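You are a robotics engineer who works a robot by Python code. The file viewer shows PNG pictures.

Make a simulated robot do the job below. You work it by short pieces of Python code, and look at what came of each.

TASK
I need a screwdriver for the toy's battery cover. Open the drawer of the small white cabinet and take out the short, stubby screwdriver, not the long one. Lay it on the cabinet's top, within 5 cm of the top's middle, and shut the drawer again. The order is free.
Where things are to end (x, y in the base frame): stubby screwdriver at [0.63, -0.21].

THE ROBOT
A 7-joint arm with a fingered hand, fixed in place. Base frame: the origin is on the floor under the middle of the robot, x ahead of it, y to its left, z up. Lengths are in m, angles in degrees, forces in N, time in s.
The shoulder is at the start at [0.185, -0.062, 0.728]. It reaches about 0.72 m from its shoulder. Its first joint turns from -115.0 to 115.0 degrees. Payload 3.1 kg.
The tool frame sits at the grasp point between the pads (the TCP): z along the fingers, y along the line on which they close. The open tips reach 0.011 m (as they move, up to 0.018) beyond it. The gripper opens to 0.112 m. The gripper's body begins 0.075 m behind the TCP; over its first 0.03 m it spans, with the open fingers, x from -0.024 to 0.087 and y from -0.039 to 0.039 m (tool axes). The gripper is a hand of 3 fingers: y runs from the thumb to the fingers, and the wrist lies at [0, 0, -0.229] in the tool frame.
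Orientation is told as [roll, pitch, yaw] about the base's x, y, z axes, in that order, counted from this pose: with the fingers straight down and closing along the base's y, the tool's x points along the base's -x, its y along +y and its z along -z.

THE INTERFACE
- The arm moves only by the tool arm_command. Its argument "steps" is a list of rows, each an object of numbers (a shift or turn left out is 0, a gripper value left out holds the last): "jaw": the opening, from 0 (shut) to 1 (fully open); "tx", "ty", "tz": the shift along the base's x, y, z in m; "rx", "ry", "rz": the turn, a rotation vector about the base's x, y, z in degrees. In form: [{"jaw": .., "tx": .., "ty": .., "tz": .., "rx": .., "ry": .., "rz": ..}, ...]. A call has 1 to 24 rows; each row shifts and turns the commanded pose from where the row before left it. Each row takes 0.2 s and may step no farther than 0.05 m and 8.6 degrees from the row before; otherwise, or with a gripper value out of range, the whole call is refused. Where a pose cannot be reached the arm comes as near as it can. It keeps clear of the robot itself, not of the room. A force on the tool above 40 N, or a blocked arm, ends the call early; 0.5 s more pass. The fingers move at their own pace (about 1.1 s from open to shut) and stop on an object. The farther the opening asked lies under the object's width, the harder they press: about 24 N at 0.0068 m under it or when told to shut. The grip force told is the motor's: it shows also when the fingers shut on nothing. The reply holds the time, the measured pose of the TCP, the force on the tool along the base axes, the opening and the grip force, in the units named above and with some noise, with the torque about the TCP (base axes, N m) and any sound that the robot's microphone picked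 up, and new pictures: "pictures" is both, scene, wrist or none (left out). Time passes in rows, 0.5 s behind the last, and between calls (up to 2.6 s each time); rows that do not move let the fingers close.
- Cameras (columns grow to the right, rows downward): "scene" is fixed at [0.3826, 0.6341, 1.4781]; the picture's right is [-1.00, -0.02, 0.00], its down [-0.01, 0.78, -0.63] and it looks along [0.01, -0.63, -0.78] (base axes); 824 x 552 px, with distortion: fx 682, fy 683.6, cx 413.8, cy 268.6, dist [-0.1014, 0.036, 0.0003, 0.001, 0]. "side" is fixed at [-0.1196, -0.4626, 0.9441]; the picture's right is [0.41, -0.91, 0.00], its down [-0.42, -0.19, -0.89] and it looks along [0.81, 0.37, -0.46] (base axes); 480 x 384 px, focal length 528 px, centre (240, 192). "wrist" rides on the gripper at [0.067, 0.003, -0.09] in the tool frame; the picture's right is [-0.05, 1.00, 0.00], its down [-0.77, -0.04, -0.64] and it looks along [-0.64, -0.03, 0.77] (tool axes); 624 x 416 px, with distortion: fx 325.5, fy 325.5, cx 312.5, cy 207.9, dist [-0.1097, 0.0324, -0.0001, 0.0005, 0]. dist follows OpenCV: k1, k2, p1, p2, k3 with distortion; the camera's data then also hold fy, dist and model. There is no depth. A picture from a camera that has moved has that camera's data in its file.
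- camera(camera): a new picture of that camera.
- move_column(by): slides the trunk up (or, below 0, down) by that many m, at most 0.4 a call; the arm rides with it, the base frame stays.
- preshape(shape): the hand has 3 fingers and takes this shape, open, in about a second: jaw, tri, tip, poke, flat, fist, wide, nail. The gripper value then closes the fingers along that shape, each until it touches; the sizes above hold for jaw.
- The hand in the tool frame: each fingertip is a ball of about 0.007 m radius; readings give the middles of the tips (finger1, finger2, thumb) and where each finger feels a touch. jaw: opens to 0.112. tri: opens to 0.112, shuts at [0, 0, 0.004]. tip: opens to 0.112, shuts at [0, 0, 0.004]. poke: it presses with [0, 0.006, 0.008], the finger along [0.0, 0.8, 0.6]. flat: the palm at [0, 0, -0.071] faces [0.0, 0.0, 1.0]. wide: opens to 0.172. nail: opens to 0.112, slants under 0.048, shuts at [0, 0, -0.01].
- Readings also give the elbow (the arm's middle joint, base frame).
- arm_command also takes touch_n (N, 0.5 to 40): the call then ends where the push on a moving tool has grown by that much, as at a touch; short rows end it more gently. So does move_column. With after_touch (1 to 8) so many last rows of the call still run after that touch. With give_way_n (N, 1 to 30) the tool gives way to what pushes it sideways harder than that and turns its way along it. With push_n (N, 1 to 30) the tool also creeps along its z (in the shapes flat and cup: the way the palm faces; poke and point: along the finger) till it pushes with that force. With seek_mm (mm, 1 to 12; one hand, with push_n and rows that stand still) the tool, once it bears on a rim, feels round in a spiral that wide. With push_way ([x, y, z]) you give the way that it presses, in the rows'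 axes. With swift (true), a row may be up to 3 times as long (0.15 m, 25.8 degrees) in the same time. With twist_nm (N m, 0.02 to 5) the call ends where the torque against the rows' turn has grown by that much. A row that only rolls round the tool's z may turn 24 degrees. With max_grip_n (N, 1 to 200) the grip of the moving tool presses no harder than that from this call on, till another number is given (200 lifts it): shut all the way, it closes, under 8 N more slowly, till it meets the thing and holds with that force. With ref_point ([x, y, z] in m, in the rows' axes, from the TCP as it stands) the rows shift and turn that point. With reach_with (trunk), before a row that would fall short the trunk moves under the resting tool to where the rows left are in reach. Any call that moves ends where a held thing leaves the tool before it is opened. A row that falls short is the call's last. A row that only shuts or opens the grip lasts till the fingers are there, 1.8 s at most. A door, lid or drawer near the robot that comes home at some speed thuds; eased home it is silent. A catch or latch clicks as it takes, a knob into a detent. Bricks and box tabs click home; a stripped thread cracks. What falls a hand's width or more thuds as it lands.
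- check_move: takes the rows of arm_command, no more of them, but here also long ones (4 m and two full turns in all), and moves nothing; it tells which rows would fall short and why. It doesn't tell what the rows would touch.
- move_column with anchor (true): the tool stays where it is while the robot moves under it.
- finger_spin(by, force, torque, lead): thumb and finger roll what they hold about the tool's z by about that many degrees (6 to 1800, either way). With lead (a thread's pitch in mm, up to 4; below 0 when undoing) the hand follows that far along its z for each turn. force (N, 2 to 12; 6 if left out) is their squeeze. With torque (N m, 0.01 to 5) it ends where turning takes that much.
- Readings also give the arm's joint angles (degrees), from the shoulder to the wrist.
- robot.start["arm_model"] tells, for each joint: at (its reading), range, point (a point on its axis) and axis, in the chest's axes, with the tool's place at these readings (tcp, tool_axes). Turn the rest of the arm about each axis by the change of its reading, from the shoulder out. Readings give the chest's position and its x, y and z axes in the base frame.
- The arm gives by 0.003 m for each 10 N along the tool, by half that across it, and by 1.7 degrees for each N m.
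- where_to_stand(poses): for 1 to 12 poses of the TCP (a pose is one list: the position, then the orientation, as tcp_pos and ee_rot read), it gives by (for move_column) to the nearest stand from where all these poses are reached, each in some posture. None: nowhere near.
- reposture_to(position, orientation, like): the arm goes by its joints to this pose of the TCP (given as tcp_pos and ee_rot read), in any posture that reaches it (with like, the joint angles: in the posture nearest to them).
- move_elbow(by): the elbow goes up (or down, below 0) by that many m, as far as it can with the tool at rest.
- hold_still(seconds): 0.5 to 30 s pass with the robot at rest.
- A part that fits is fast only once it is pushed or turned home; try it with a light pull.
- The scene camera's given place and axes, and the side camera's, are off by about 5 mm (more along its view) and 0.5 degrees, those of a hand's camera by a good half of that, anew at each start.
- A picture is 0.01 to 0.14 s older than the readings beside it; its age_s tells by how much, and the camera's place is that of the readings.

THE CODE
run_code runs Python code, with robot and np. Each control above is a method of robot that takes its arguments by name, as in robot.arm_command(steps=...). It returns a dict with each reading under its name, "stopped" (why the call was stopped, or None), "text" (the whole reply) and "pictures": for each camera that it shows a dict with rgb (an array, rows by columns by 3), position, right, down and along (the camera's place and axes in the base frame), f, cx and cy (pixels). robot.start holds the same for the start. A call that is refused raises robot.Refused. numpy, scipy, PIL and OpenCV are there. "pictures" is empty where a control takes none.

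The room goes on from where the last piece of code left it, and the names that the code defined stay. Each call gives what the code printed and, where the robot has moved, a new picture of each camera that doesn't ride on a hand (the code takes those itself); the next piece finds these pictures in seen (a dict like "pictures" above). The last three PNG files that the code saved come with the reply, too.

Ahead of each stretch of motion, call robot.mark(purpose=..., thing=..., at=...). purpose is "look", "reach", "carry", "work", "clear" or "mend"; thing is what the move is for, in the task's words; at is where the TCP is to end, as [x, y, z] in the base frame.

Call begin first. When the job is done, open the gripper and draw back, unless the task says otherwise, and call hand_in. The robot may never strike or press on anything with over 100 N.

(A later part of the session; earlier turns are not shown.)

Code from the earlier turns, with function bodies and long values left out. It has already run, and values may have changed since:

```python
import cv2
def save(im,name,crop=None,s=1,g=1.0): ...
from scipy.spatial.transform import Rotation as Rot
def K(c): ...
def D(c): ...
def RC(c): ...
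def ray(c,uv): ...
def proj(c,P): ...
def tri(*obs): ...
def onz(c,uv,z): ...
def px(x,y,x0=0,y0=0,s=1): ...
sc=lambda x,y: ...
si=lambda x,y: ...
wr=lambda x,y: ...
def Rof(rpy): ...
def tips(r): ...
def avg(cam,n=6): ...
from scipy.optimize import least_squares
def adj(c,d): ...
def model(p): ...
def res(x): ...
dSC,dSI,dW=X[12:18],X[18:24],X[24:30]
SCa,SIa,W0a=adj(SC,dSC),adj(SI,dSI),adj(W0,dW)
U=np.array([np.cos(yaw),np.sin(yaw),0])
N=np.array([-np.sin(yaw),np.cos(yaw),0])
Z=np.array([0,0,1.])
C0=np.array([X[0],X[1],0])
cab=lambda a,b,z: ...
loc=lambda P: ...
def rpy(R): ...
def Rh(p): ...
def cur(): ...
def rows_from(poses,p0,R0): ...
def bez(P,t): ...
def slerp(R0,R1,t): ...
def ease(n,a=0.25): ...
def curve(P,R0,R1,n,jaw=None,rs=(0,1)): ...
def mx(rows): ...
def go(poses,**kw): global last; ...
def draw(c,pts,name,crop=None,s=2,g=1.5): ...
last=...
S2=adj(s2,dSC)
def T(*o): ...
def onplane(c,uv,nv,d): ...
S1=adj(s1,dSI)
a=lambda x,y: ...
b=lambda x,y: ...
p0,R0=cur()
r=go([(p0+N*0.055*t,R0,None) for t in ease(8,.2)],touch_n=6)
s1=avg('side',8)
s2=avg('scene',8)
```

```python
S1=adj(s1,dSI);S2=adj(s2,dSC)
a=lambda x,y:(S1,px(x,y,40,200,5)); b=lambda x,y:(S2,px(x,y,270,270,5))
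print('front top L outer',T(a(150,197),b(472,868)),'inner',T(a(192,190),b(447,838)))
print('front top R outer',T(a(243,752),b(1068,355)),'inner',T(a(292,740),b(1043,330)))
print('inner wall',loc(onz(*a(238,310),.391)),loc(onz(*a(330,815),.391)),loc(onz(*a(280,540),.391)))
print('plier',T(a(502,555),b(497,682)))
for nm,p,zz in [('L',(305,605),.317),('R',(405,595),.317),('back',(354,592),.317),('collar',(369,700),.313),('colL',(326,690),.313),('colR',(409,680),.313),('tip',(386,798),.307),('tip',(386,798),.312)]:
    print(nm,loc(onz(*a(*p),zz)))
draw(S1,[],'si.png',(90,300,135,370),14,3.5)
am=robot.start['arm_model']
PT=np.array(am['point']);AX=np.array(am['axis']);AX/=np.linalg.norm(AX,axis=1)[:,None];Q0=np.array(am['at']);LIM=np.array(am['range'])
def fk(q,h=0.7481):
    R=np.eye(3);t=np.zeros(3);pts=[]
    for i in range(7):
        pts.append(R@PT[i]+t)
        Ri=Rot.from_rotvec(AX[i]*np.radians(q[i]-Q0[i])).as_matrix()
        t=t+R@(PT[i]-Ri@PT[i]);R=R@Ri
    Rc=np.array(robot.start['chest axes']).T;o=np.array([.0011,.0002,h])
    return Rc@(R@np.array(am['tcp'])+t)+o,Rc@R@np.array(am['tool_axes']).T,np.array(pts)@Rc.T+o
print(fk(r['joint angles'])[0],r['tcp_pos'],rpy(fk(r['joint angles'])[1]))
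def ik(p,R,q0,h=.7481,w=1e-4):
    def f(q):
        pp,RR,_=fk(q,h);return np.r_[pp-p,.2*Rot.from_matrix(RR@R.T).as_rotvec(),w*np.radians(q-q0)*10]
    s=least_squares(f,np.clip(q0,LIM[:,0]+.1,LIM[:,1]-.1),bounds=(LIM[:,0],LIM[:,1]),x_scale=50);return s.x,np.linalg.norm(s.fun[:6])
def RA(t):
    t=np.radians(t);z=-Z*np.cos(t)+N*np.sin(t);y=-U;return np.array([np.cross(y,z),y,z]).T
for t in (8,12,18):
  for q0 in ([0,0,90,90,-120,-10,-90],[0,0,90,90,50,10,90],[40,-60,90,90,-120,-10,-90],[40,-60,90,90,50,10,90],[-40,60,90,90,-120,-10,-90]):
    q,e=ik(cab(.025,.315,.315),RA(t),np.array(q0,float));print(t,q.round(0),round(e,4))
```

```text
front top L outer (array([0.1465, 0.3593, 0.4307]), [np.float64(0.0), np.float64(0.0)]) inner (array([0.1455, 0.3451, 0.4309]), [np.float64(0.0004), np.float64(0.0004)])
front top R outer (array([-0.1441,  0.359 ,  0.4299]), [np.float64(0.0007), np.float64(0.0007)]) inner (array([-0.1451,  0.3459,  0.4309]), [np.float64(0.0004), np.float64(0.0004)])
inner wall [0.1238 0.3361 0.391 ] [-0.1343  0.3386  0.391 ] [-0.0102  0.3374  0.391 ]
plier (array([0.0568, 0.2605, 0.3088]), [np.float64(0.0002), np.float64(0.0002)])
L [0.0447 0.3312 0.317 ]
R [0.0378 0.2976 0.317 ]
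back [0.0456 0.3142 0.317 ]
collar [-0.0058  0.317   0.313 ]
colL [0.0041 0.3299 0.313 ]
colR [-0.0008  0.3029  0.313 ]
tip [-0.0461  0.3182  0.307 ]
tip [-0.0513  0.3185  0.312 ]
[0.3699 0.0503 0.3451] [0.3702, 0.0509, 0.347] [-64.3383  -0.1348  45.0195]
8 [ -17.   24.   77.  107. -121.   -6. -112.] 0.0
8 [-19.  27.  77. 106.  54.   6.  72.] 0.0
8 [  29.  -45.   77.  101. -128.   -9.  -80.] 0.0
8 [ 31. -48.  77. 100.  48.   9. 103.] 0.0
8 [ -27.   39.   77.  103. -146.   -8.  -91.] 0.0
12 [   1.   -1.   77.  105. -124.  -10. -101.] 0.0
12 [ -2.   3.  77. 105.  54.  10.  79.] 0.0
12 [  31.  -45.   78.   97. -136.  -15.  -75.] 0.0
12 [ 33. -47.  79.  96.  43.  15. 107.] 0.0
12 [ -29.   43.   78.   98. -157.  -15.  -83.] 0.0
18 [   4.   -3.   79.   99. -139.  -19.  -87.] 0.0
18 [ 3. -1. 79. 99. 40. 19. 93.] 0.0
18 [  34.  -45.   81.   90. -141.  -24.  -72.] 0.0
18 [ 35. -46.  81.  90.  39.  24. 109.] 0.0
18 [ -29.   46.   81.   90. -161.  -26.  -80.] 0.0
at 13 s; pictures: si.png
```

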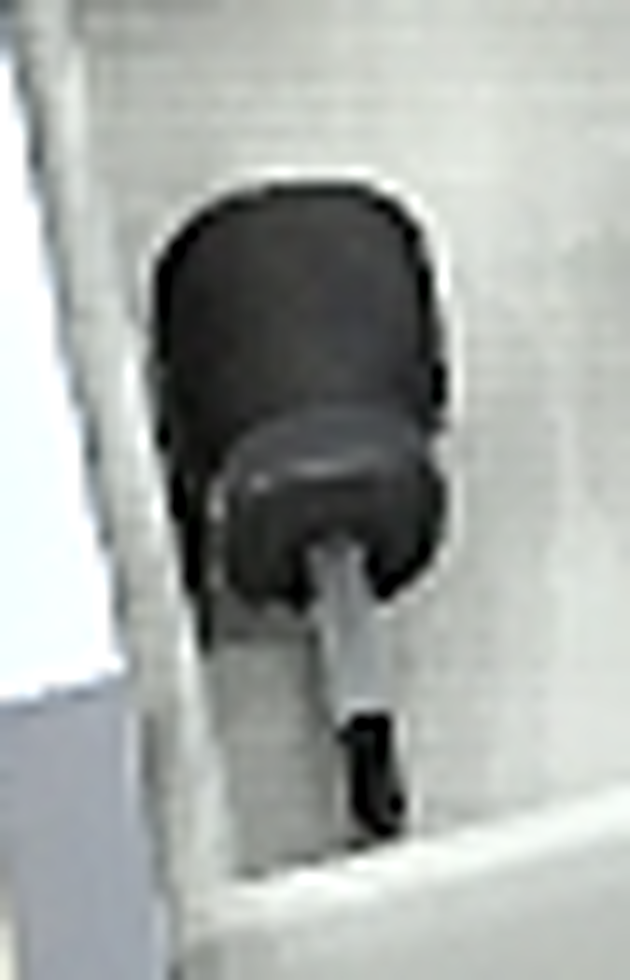

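```python
TILT=12;RG=RA(TILT)
Gs=cab(.024,.3155,.317)
HOV=Gs-0.135*RG[:,2]
p0,R0=cur();qn=np.array(last['joint angles'])
pa=p0+N*0.012; pb=pa-0.03*R0[:,2]
qb,e=ik(pb,R0,qn);print(qb,e)
qc,e=ik(HOV,RG,np.array([20,-35,45,115,12,42,130.]));print(qc,e,loc(HOV))
hand=[[x,y,z] for x,y,z in [(0,.052,.011),(0,-.052,.011),(.018,.052,.011),(-.018,.052,.011),(.02,.065,-.035),(-.02,.065,-.035),(0,-.065,-.035),(.087,.02,-.075),(.087,-.02,-.075),(.087,.02,-.11),(.087,-.02,-.11),(-.045,0,-.12),(0,.04,-.08),(0,-.04,-.08)]]
def boxd(P,lo,hi): return np.linalg.norm(np.maximum(0,np.maximum(np.array(lo)-P,P-np.array(hi))))
def clear(p,R,nf=.359,hp=hand):
    Ps=[loc(p+R@np.array(h)) for h in hp]
    return round(min(boxd(P,(-.146,nf-.014,.284),(.146,nf,.431)) for P in Ps),3),round(min(boxd(P,(-.173,-.171,.434),(.173,.171,.453)) for P in Ps),3)
ctrl=[pb,pb+N*.045+Z*.075,cab(.02,.36,.56),HOV+Z*0.035-N*.005,HOV]
n=21;poses=[(p0+N*.004,R0,.07),(p0+N*.008,R0,.15),(pa,R0,.25),(pa-0.012*R0[:,2],R0,.28),(pb,R0,.28)]
path=[]
for t in ease(n,.15):
    R=fk(qb+(qc-qb)*t)[1];p=bez(ctrl,t);path.append((p,R,.28+(.72-.28)*np.clip((t-.4)/.5,0,1)))
path[-1]=(HOV,RG,.72)
q=qb
for p,R,j in path:
    q,e=ik(p,R,q);print(loc(p),rpy(R).round(0),q.round(0),round(e,4),clear(p,R))
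rows=rows_from(path,pb,R0);print(mx(rows))
print(robot.check_move(steps=rows_from([(pb,R0,.28)]+path,p0,R0))['text'])
```

```text
[ -7.5309 -83.0114  96.7909  97.5072 -50.6828  54.7173  12.2302] 1.4732615061172138e-06
[ 27.2798 -35.2641  48.2528 114.6777  22.1807  26.0744 122.2227] 5.685699498486867e-06 [0.024  0.2874 0.449 ]
[0.0002 0.4091 0.3627] [-64.  -1.  43.] [ -7. -83.  96.  98. -50.  55.  13.] 0.0 (np.float64(0.018), np.float64(0.208))
[0.0003 0.413  0.371 ] [-63.  -5.  38.] [ -6. -81.  93.  98. -47.  55.  14.] 0.0 (np.float64(0.021), np.float64(0.21))
[0.0008 0.417  0.3854] [-61. -10.  28.] [ -4. -80.  87.  99. -42.  56.  17.] 0.0 (np.float64(0.027), np.float64(0.215))
[0.002  0.4183 0.404 ] [-57. -17.  15.] [ -1. -77.  81. 100. -37.  57.  21.] 0.0 (np.float64(0.033), np.float64(0.22))
[0.0036 0.4159 0.4222] [-53. -22.   2.] [  2. -75.  76. 101. -33.  59.  25.] 0.0 (np.float64(0.044), np.float64(0.225))
[0.0055 0.4105 0.4394] [-48. -27. -13.] [  5. -73.  70. 101. -29.  60.  30.] 0.0 (np.float64(0.034), np.float64(0.224))
[0.0075 0.4025 0.4549] [-41. -31. -29.] [  8. -70.  66. 101. -26.  62.  35.] 0.0 (np.float64(0.016), np.float64(0.204))
[0.0097 0.3925 0.4683] [-35. -34. -45.] [ 12. -68.  62. 101. -23.  63.  41.] 0.0 (np.float64(0.013), np.float64(0.185))
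[0.0119 0.381  0.4792] [-27. -36. -62.] [ 15. -65.  59. 100. -19.  64.  47.] 0.0 (np.float64(0.011), np.float64(0.165))
[0.014  0.3686 0.4873] [-20. -36. -80.] [ 17. -62.  56.  99. -16.  65.  54.] 0.0 (np.float64(0.023), np.float64(0.148))
[0.016  0.3557 0.4926] [-14. -35. -97.] [ 20. -59.  54.  97. -14.  65.  61.] 0.0 (np.float64(0.041), np.float64(0.133))
[0.0179 0.3429 0.4949] [  -8.  -33. -114.] [ 22. -57.  53.  96. -11.  64.  68.] 0.0 (np.float64(0.061), np.float64(0.122))
[0.0195 0.3304 0.4944] [  -4.  -30. -130.] [ 25. -54.  52.  96.  -7.  62.  76.] 0.0 (np.float64(0.062), np.float64(0.111))
[0.0209 0.3188 0.4913] [  -1.  -27. -146.] [ 27. -52.  52.  95.  -4.  60.  84.] 0.0 (np.float64(0.052), np.float64(0.097))
[0.022  0.3085 0.486 ] [   1.  -24. -161.] [ 29. -51.  52.  96.  -1.  56.  92.] 0.0 (np.float64(0.044), np.float64(0.087))
[0.0228 0.2998 0.4788] [   3.  -21. -175.] [ 31. -49.  51.  97.   3.  52. 101.] 0.0 (np.float64(0.036), np.float64(0.081))
[0.0235 0.2932 0.4704] [  3. -17. 170.] [ 34. -49.  51. 100.   7.  46. 109.] 0.0 (np.float64(0.033), np.float64(0.069))
[0.0238 0.2889 0.4613] [  2. -15. 156.] [ 36. -49.  51. 103.  12.  40. 118.] 0.0 (np.float64(0.039), np.float64(0.061))
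[0.024  0.2873 0.4543] [  1. -13. 144.] [ 37. -49.  51. 106.  16.  34. 124.] 0.0 (np.float64(0.048), np.float64(0.056))
[0.024  0.2873 0.4503] [  0. -12. 137.] [ 38. -50.  50. 108.  20.  30. 127.] 0.0 (np.float64(0.042), np.float64(0.054))
[0.024  0.2874 0.449 ] [ -0. -12. 135.] [ 38. -50.  50. 109.  21.  29. 128.] 0.0 (np.float64(0.039), np.float64(0.054))
(np.float64(0.01864976833684071), np.float64(14.85135569699028))
every row is in reach
fingertips at the last pose, as now bent (base frame): [[0.446, 0.0, 0.445], [0.432, 0.014, 0.449], [0.442, 0.008, 0.452]]
at 13 s; pictures: scene, side
```

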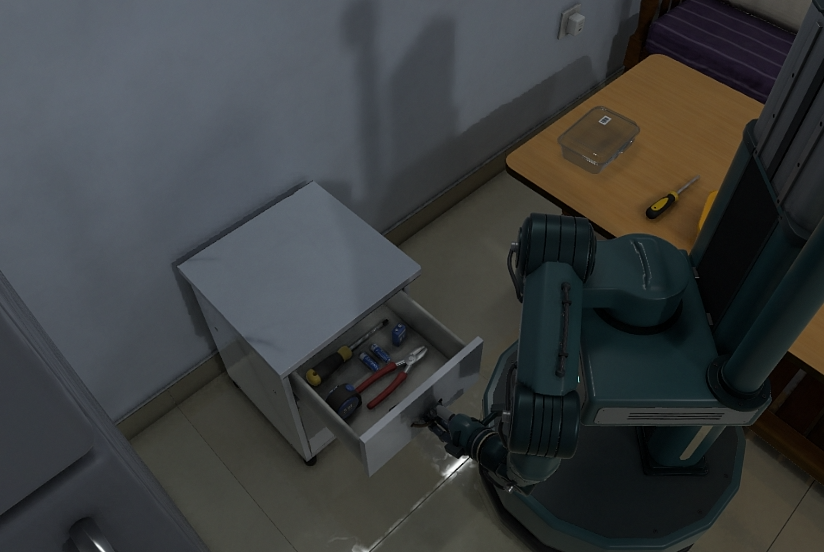

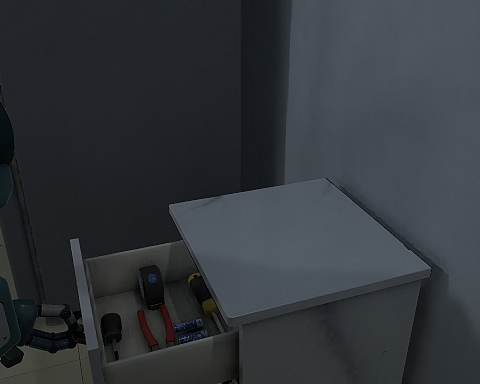

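```python
robot.mark(purpose='clear',thing='drawer handle',at=[float(v) for v in pb])
r=go([(p0+N*.003,R0,.08),(p0+N*.007,R0,.16),(pa,R0,.25),(pa-0.012*R0[:,2],R0,.28),(pb,R0,.28)],pictures='wrist')
draw(adj(r['pictures']['wrist'],dW),list(tips(r)),'w.png',s=1.5)
p0,R0=cur();qb=np.array(r['joint angles'])
ctrl=[p0,p0+N*.045+Z*.13,cab(.02,.38,.56),HOV+Z*0.04-N*.005,HOV]
path=[]
for t in ease(22,.15):
    R=fk(qb+(qc-qb)*t)[1];p=bez(ctrl,t);path.append((p,R,.28+(.72-.28)*np.clip((t-.4)/.5,0,1)))
path[-1]=(HOV,RG,.72)
print([clear(p,R)[0] for p,R,j in path]);rows=rows_from(path,p0,R0);print(mx(rows))
print(robot.check_move(steps=rows)['text'])
```

```text
t: 14.8
tcp_pos: [0.3422, 0.0775, 0.3624]
ee_rot: [-64.5, 0.0, 45.0]
wrist_force: [-0.5, 0.0, 1.3]
ft_torque: [-0.01, 0.01, 0.0]
gripper_width: 0.0312
gripper_force: 0.0
shape: jaw
fingertips: [[0.0097, 0.0231, 0.0053], [-0.0102, 0.0231, 0.0049], [-0.0004, -0.0232, 0.0039]]
joint angles: [-7.8, -83.1, 96.9, 98.0, -50.8, 54.3, 13.0]
elbow: [0.1966, 0.2499, 0.6862]
joints allow a turn about the tool's z of: [100.0, -210.0]
trunk travel left (down, up): [-0.325, 0.665]
chest position: [0.0003, 0.0011, 0.7506]
chest axes: [[1.0, 0.0, -0.0007], [0.0, 1.0, -0.0023], [0.0007, 0.0023, 1.0]]
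cab [-0.0008  0.4072  0.3624]
[np.float64(0.017), np.float64(0.021), np.float64(0.027), np.float64(0.042), np.float64(0.054), np.float64(0.042), np.float64(0.031), np.float64(0.033), np.float64(0.033), np.float64(0.036), np.float64(0.044), np.float64(0.056), np.float64(0.07), np.float64(0.068), np.float64(0.056), np.float64(0.046), np.float64(0.037), np.float64(0.034), np.float64(0.041), np.float64(0.049), np.float64(0.042), np.float64(0.039)]
(np.float64(0.023534851852106024), np.float64(14.15231180112874))
every row is in reach
fingertips at the last pose, as now bent (base frame): [[0.434, -0.011, 0.44], [0.42, 0.003, 0.445], [0.46, 0.028, 0.444]]
at 15 s; pictures: scene, side, w.png
```

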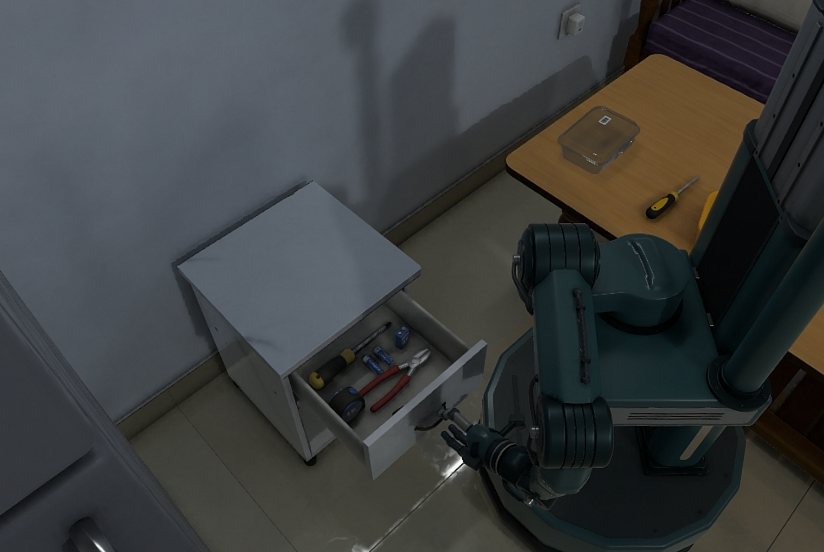

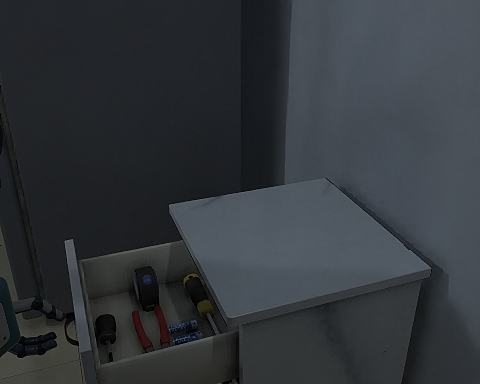

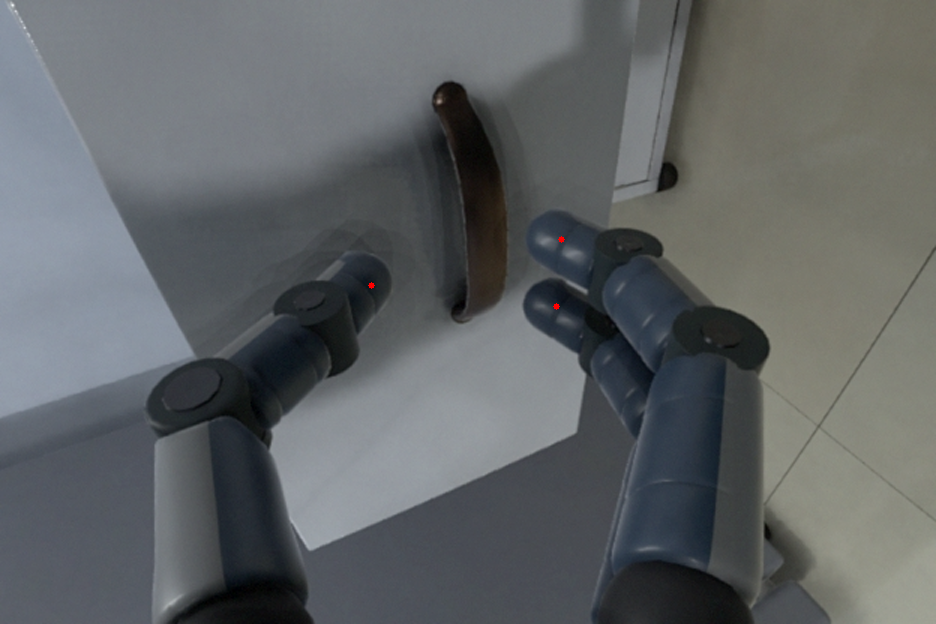

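```python
s1=avg('side',8);S1=adj(s1,dSI)
def shift(imA,imB,box,rng=12):
    t=imA[box[1]:box[3],box[0]:box[2]].astype(np.float32);s=imB[box[1]-rng:box[3]+rng,box[0]-rng:box[2]+rng].astype(np.float32)
    t=cv2.resize(t,None,fx=4,fy=4,interpolation=cv2.INTER_CUBIC);s=cv2.resize(s,None,fx=4,fy=4,interpolation=cv2.INTER_CUBIC)
    m=cv2.matchTemplate(s,t,cv2.TM_CCOEFF_NORMED);_,v,_,l=cv2.minMaxLoc(m);return np.array(l)/4-rng,v
print(loc(onz(S1,(65,240.5),.4307)))
dn=0.009
Gs=cab(.024,.3155+dn,.317);HOV=Gs-0.135*RG[:,2]
qc,e=ik(HOV,RG,qc)
ctrl=[p0,p0+N*.055+Z*.13,cab(.02,.39,.56),HOV+Z*0.04-N*.005,HOV]
path=[]
for t in ease(22,.15):
    R=fk(qb+(qc-qb)*t)[1];p=bez(ctrl,t);path.append((p,R,.28+(.72-.28)*np.clip((t-.4)/.5,0,1)))
path[-1]=(HOV,RG,.72)
print([float(clear(p,R,.368)[0]) for p,R,j in path]);rows=rows_from(path,p0,R0);print(mx(rows))
ck=robot.check_move(steps=rows)['text'];print(ck)
if ck.startswith('every row'):
    robot.mark(purpose='reach',thing='stubby screwdriver',at=[float(v) for v in Gs])
    r=go(path,swift=True)
    W3=avg('wrist',6);W3a=adj(W3,dW)
    draw(W3a,[cab(.05,.3142+dn,.317),cab(-.006,.317+dn,.313),cab(-.046,.3182+dn,.307)]+list(tips(r)),'w.png',s=2,g=1.8)
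```

```text
[0.1442 0.3674 0.4307]
[0.008, 0.013, 0.021, 0.039, 0.051, 0.04, 0.03, 0.033, 0.033, 0.036, 0.044, 0.056, 0.069, 0.068, 0.056, 0.046, 0.037, 0.034, 0.041, 0.049, 0.042, 0.039]
(np.float64(0.023766472961147877), np.float64(14.16536811903733))
every row is in reach
fingertips at the last pose, as now bent (base frame): [[0.428, -0.005, 0.44], [0.414, 0.009, 0.445], [0.453, 0.034, 0.444]]
t: 19.7
tcp_pos: [0.438, 0.0157, 0.4463]
ee_rot: [-0.2, -12.3, 135.0]
wrist_force: [0.5, 0.5, -0.2]
ft_torque: [0.02, 0.02, 0.0]
gripper_width: 0.0794
gripper_force: 0.0
shape: jaw
fingertips: [[0.0103, 0.0474, 0.0047], [-0.0096, 0.0463, 0.0052], [0.0002, -0.0483, 0.0046]]
joint angles: [37.8, -50.3, 50.3, 110.8, 23.3, 27.4, 126.1]
elbow: [0.3652, -0.0389, 0.8761]
joints allow a turn about the tool's z of: [50.0, -310.0]
trunk travel left (down, up): [-0.325, 0.665]
chest position: [0.0019, -0.0005, 0.7499]
chest axes: [[1.0, 0.0, -0.0016], [0.0, 1.0, -0.0004], [0.0016, 0.0004, 1.0]]
cab [0.0231 0.2957 0.4463]
at 20 s; pictures: scene, side, w.png
```

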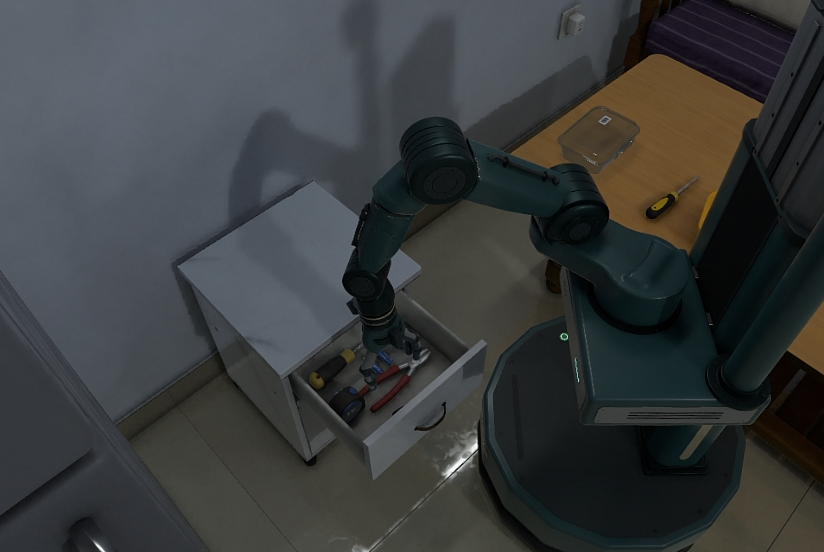

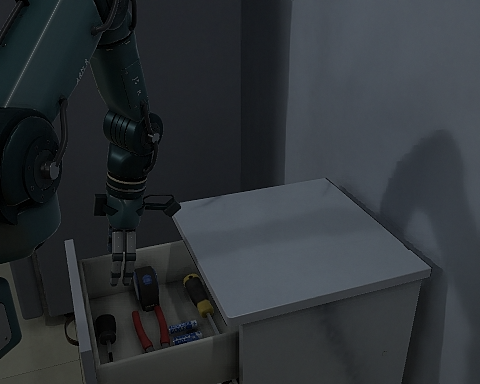

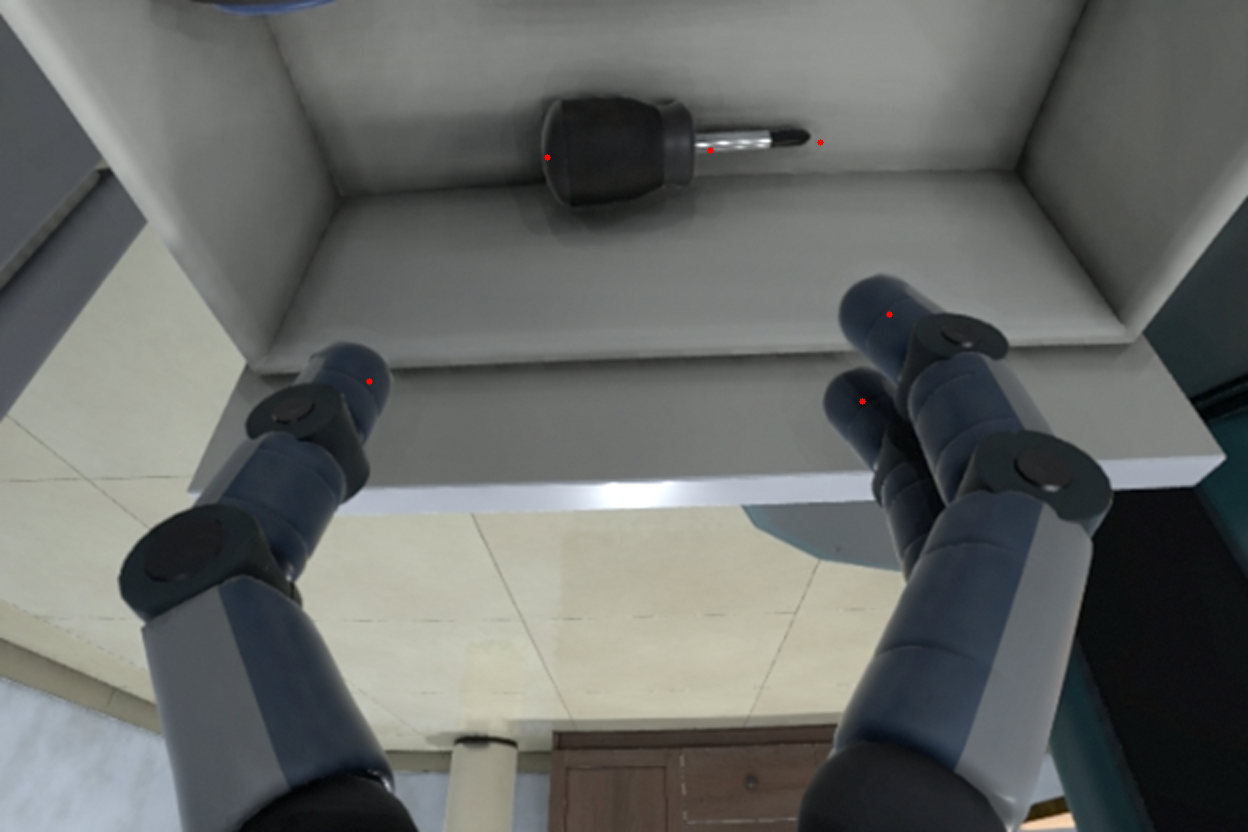

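```python
s1=avg('side',10);S1=adj(s1,dSI)
draw(W3a,[],'w.png',(255,35,420,120),7,2.5)
draw(S1,list(tips(r)),'si.png',(85,300,130,370),14,3.5)
draw(S1,list(tips(r))+[np.array(r['tcp_pos'])+Rof(r['ee_rot'])@np.array(h) for h in [(.087,0,-.075),(.087,0,-.105),(-.045,0,-.1),(-.024,0,-.075)]],'si2.png',(60,160,200,310),7,3.5)
```

```text
at 20 s; pictures: w.png, si.png, si2.png
```

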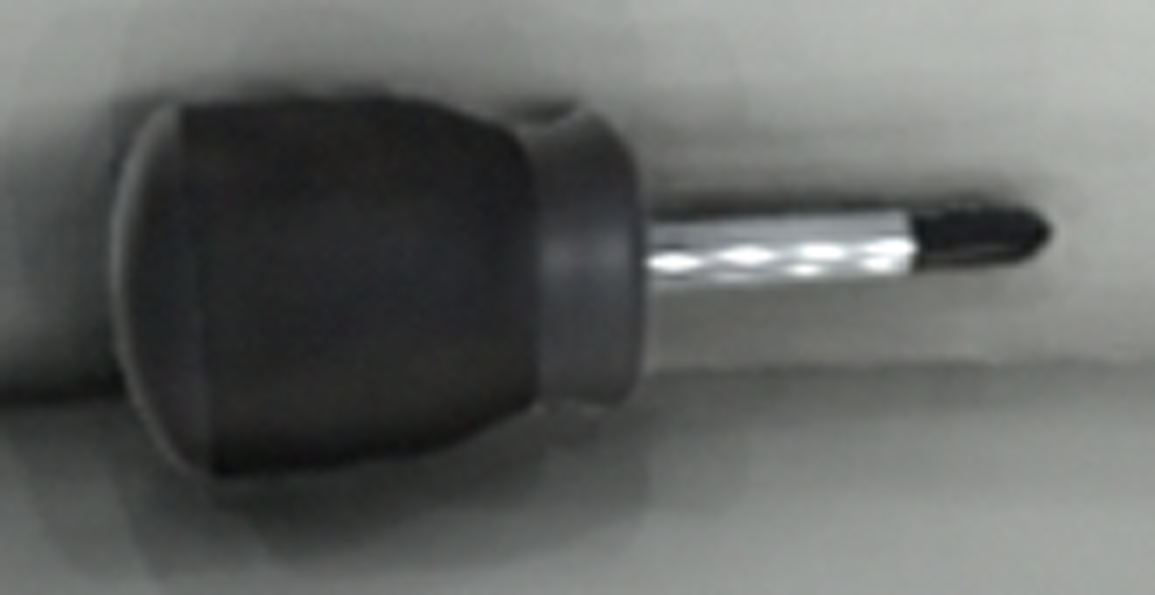

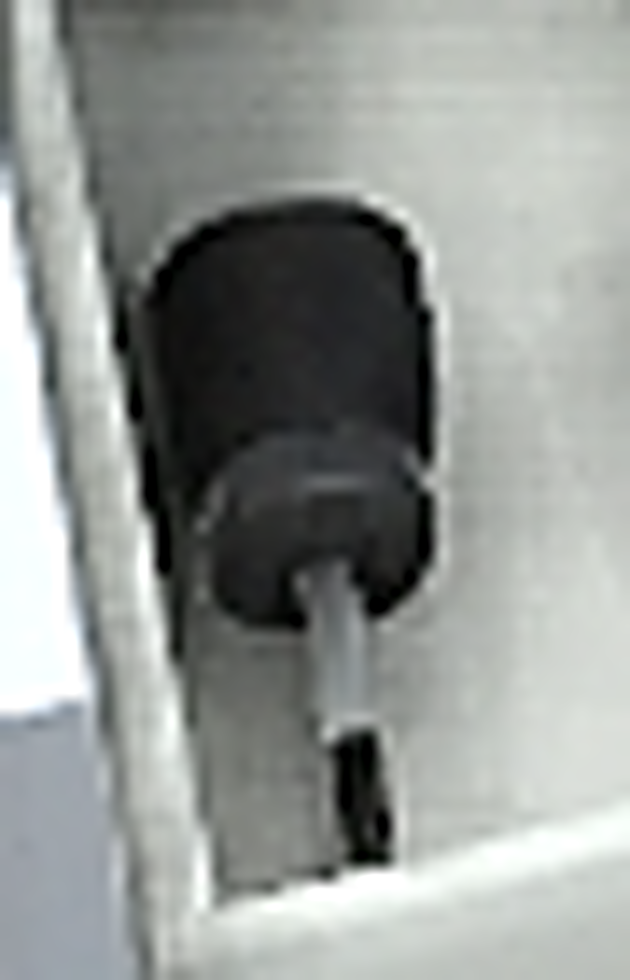

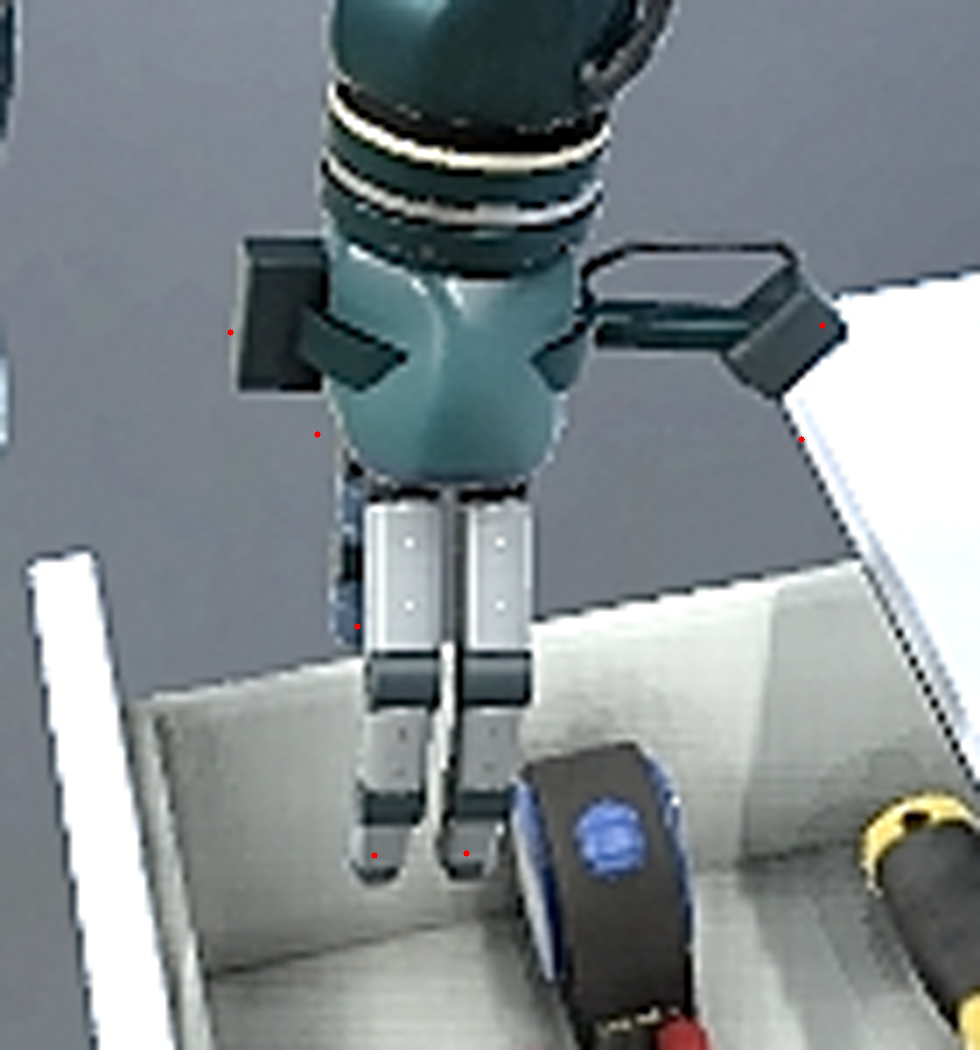

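```python
a=lambda x,y:(S1,px(x,y,85,300,14)); ww=lambda x,y:(W3a,px(x,y,255,35,7))
print('shaft at black',T(a(352,738),ww(912,241)))
print('shaft at collar',T(a(327,570),ww(632,256)))
print('floor corner L',T((S1,px(215,972,60,160,7)),(W3a,px(342,197,0,0,2))))
for zz in (.311,.314,.317):
    print(zz)
    for nm,p in [('butt',(110,285)),('buttrim a',(180,102)),('buttrim b',(212,476)),('collar a',(600,108)),('collar b',(620,404)),('collar',(630,256)),('black',(912,241)),('tip',(1052,232))]:
        print('  ',nm,loc(onz(*ww(*p),zz)))
print('floor edge',[loc(onz(W3a,px(*p,0,0,2),.301)) for p in [(342,197),(800,172),(1016,171)]])
print('wall top',[loc(onz(W3a,px(*p,0,0,2),.391)) for p in [(262,360),(640,345),(1126,325)]])
print('panel top',[loc(onz(W3a,px(*p,0,0,2),.4307)) for p in [(190,490),(640,482),(1224,457),(640,508)]])
print('side',[loc(onz(*a(*p),.317)) for p in [(135,310),(430,290)]])
```

```text
shaft at black (array([-0.0277,  0.3262,  0.3074]), [np.float64(0.0008), np.float64(0.0008)])
shaft at collar (array([0.0005, 0.3255, 0.3086]), [np.float64(0.0003), np.float64(0.0003)])
floor corner L (array([0.1343, 0.3416, 0.3018]), [np.float64(0.0013), np.float64(0.0013)])
0.311
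   butt [0.0528 0.3243 0.311 ]
   buttrim a [0.0436 0.3059 0.311 ]
   buttrim b [0.0451 0.3472 0.311 ]
   collar a [0.004  0.3085 0.311 ]
   collar b [0.0015 0.3407 0.311 ]
   collar [0.0008 0.3239 0.311 ]
   black [-0.0271  0.3233  0.311 ]
   tip [-0.041   0.3227  0.311 ]
0.314
   butt [0.0524 0.3226 0.314 ]
   buttrim a [0.0432 0.3045 0.314 ]
   buttrim b [0.0447 0.3453 0.314 ]
   collar a [0.0042 0.3071 0.314 ]
   collar b [0.0017 0.3388 0.314 ]
   collar [0.0011 0.3222 0.314 ]
   black [-0.0265  0.3217  0.314 ]
   tip [-0.0402  0.3211  0.314 ]
0.317
   butt [0.0519 0.321  0.317 ]
   buttrim a [0.0429 0.3031 0.317 ]
   buttrim b [0.0443 0.3433 0.317 ]
   collar a [0.0045 0.3056 0.317 ]
   collar b [0.002  0.3369 0.317 ]
   collar [0.0014 0.3206 0.317 ]
   black [-0.0258  0.32    0.317 ]
   tip [-0.0393  0.3195  0.317 ]
floor edge [array([0.1357, 0.3434, 0.301 ]), array([-0.0423,  0.3429,  0.301 ]), array([-0.1273,  0.3439,  0.301 ])]
wall top [array([0.1347, 0.341 , 0.391 ]), array([0.0203, 0.3417, 0.391 ]), array([-0.1231,  0.3394,  0.391 ])]
panel top [array([0.1476, 0.3509, 0.4307]), array([0.0214, 0.3523, 0.4307]), array([-0.1387,  0.3513,  0.4307]), array([0.0218, 0.3658, 0.4307])]
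side [array([0.0458, 0.342 , 0.317 ]), array([0.0367, 0.3071, 0.317 ])]
at 20 s; pictures: none, as the robot has not moved
```

```python
RG=Rot.from_rotvec([0,0,1.0],degrees=True).as_matrix()@RA(15)
Gs=cab(.0265,.3228,.319)
PRE=Gs-0.04*RG[:,2]
p0,R0=cur()
poses=curve([p0,Gs-0.085*RG[:,2],PRE],R0,RG,7,jaw=.64)
hand2=[(-.044,.02,-.085),(-.044,-.02,-.085),(-.044,0,-.125),(.087,.02,-.075),(.087,-.02,-.105),(.09,.02,-.105),(-.02,.06,-.035)]
print([clear(p,R,.367,hand2) for p,R,j in poses],clear(Gs,RG,.367,hand2))
ck=robot.check_move(steps=rows_from(poses+[(Gs,RG,None)],p0,R0))['text'];print(ck)
if ck.startswith('every row'):
    r=go(poses)
    W4=avg('wrist',6);W4a=adj(W4,dW)
    draw(W4a,[cab(.052,.323,.317),cab(.001,.3245,.3125),cab(-.027,.325,.3105)]+list(tips(r)),'w.png',s=2,g=2.2)
    s1=avg('side',10);S1=adj(s1,dSI);draw(S1,list(tips(r)),'si.png',(65,235,175,375),8,3.5)
    print([loc(t) for t in tips(r)])
```

```text
[(np.float64(0.066), np.float64(0.049)), (np.float64(0.055), np.float64(0.038)), (np.float64(0.045), np.float64(0.029)), (np.float64(0.039), np.float64(0.029)), (np.float64(0.035), np.float64(0.023)), (np.float64(0.032), np.float64(0.026)), (np.float64(0.028), np.float64(0.027))] (np.float64(0.009), np.float64(0.052))
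every row is in reach
fingertips at the last pose, as now bent (base frame): [[0.394, -0.001, 0.313], [0.38, 0.013, 0.318], [0.453, 0.074, 0.316]]
t: 21.9
tcp_pos: [0.4282, 0.0311, 0.3587]
ee_rot: [-0.2, -14.9, 136.1]
wrist_force: [0.3, 0.4, 0.0]
ft_torque: [0.02, -0.01, 0.02]
gripper_width: 0.0717
gripper_force: 0.0
shape: jaw
fingertips: [[0.0101, 0.0419, 0.0048], [-0.01, 0.0423, 0.0044], [0.0001, -0.0432, 0.0044]]
joint angles: [37.9, -52.0, 70.0, 99.1, 34.9, 22.5, 114.4]
elbow: [0.3959, -0.03, 0.798]
joints allow a turn about the tool's z of: [70.0, -310.0]
trunk travel left (down, up): [-0.325, 0.665]
chest position: [0.0007, 0.0002, 0.7474]
chest axes: [[1.0, 0.0, -0.0017], [0.0, 1.0, -0.0005], [0.0017, 0.0005, 1.0]]
cab [0.0271 0.3135 0.3587]
[array([-0.0146,  0.3043,  0.3513]), array([-0.0154,  0.3236,  0.3569]), array([0.0703, 0.3153, 0.3546])]
at 22 s; pictures: scene, side, w.png, si.png
```

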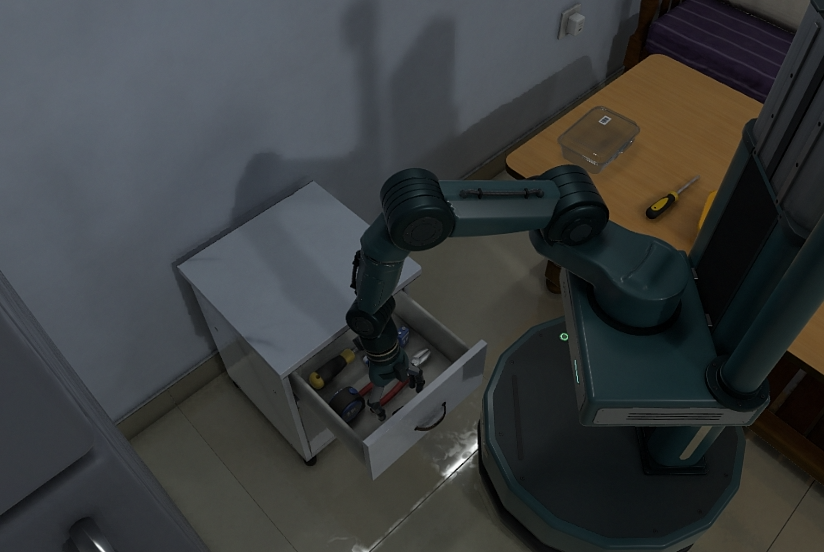

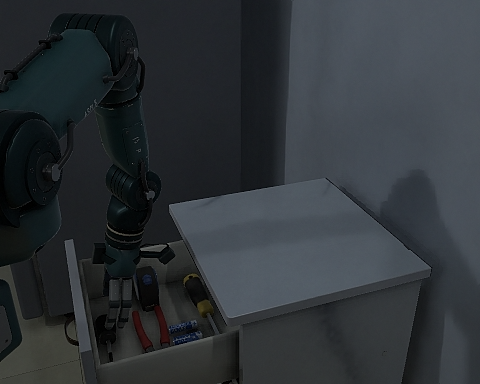

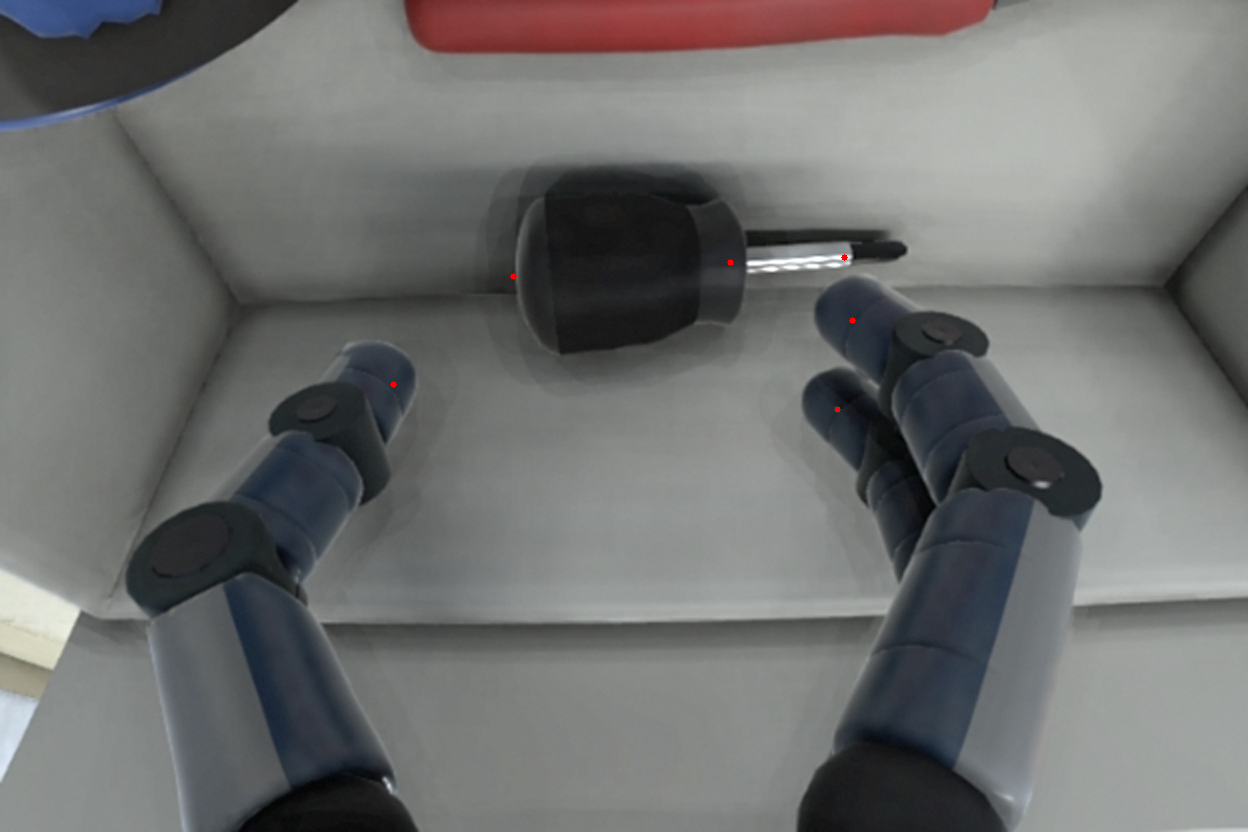

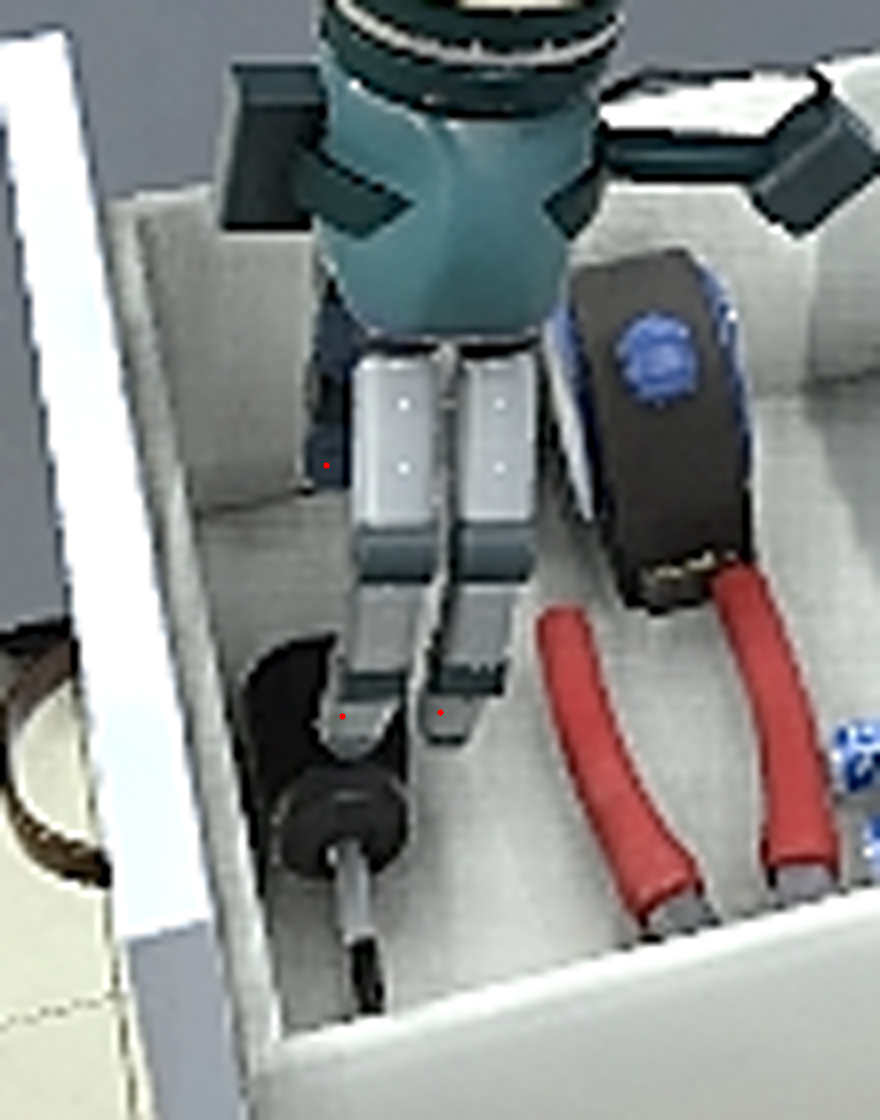

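```python
Gs=cab(.0255,.3238,.3185)
p0,R0=cur()
r=go(curve([p0,Gs],R0,RG,6),touch_n=3)
print([loc(t) for t in tips(r)])
W5=avg('wrist',4);W5a=adj(W5,dW)
draw(W5a,list(tips(r)),'w.png',s=2,g=2.2)
s1=avg('side',10);S1=adj(s1,dSI);draw(S1,list(tips(r)),'si.png',(65,255,175,375),8,3.5)
```

```text
t: 24.2
tcp_pos: [0.4194, 0.0364, 0.3196]
ee_rot: [-0.1, -15.0, 136.1]
wrist_force: [-0.3, 0.2, 0.3]
ft_torque: [-0.02, -0.01, -0.01]
gripper_width: 0.0717
gripper_force: 0.1
shape: jaw
fingertips: [[0.0101, 0.0419, 0.0048], [-0.01, 0.0423, 0.0044], [0.0001, -0.0432, 0.0044]]
joint angles: [37.4, -53.1, 78.6, 93.4, 40.3, 20.0, 110.1]
elbow: [0.3982, -0.0189, 0.7617]
joints allow a turn about the tool's z of: [80.0, -310.0]
trunk travel left (down, up): [-0.325, 0.665]
chest position: [0.0007, 0.0002, 0.7474]
chest axes: [[1.0, 0.0, -0.0017], [0.0, 1.0, -0.0005], [0.0017, 0.0005, 1.0]]
cab [0.0246 0.3235 0.3196]
[array([-0.0171,  0.3142,  0.3123]), array([-0.0179,  0.3335,  0.3179]), array([0.0678, 0.3253, 0.3154])]
at 24 s; pictures: scene, side, w.png, si.png
```

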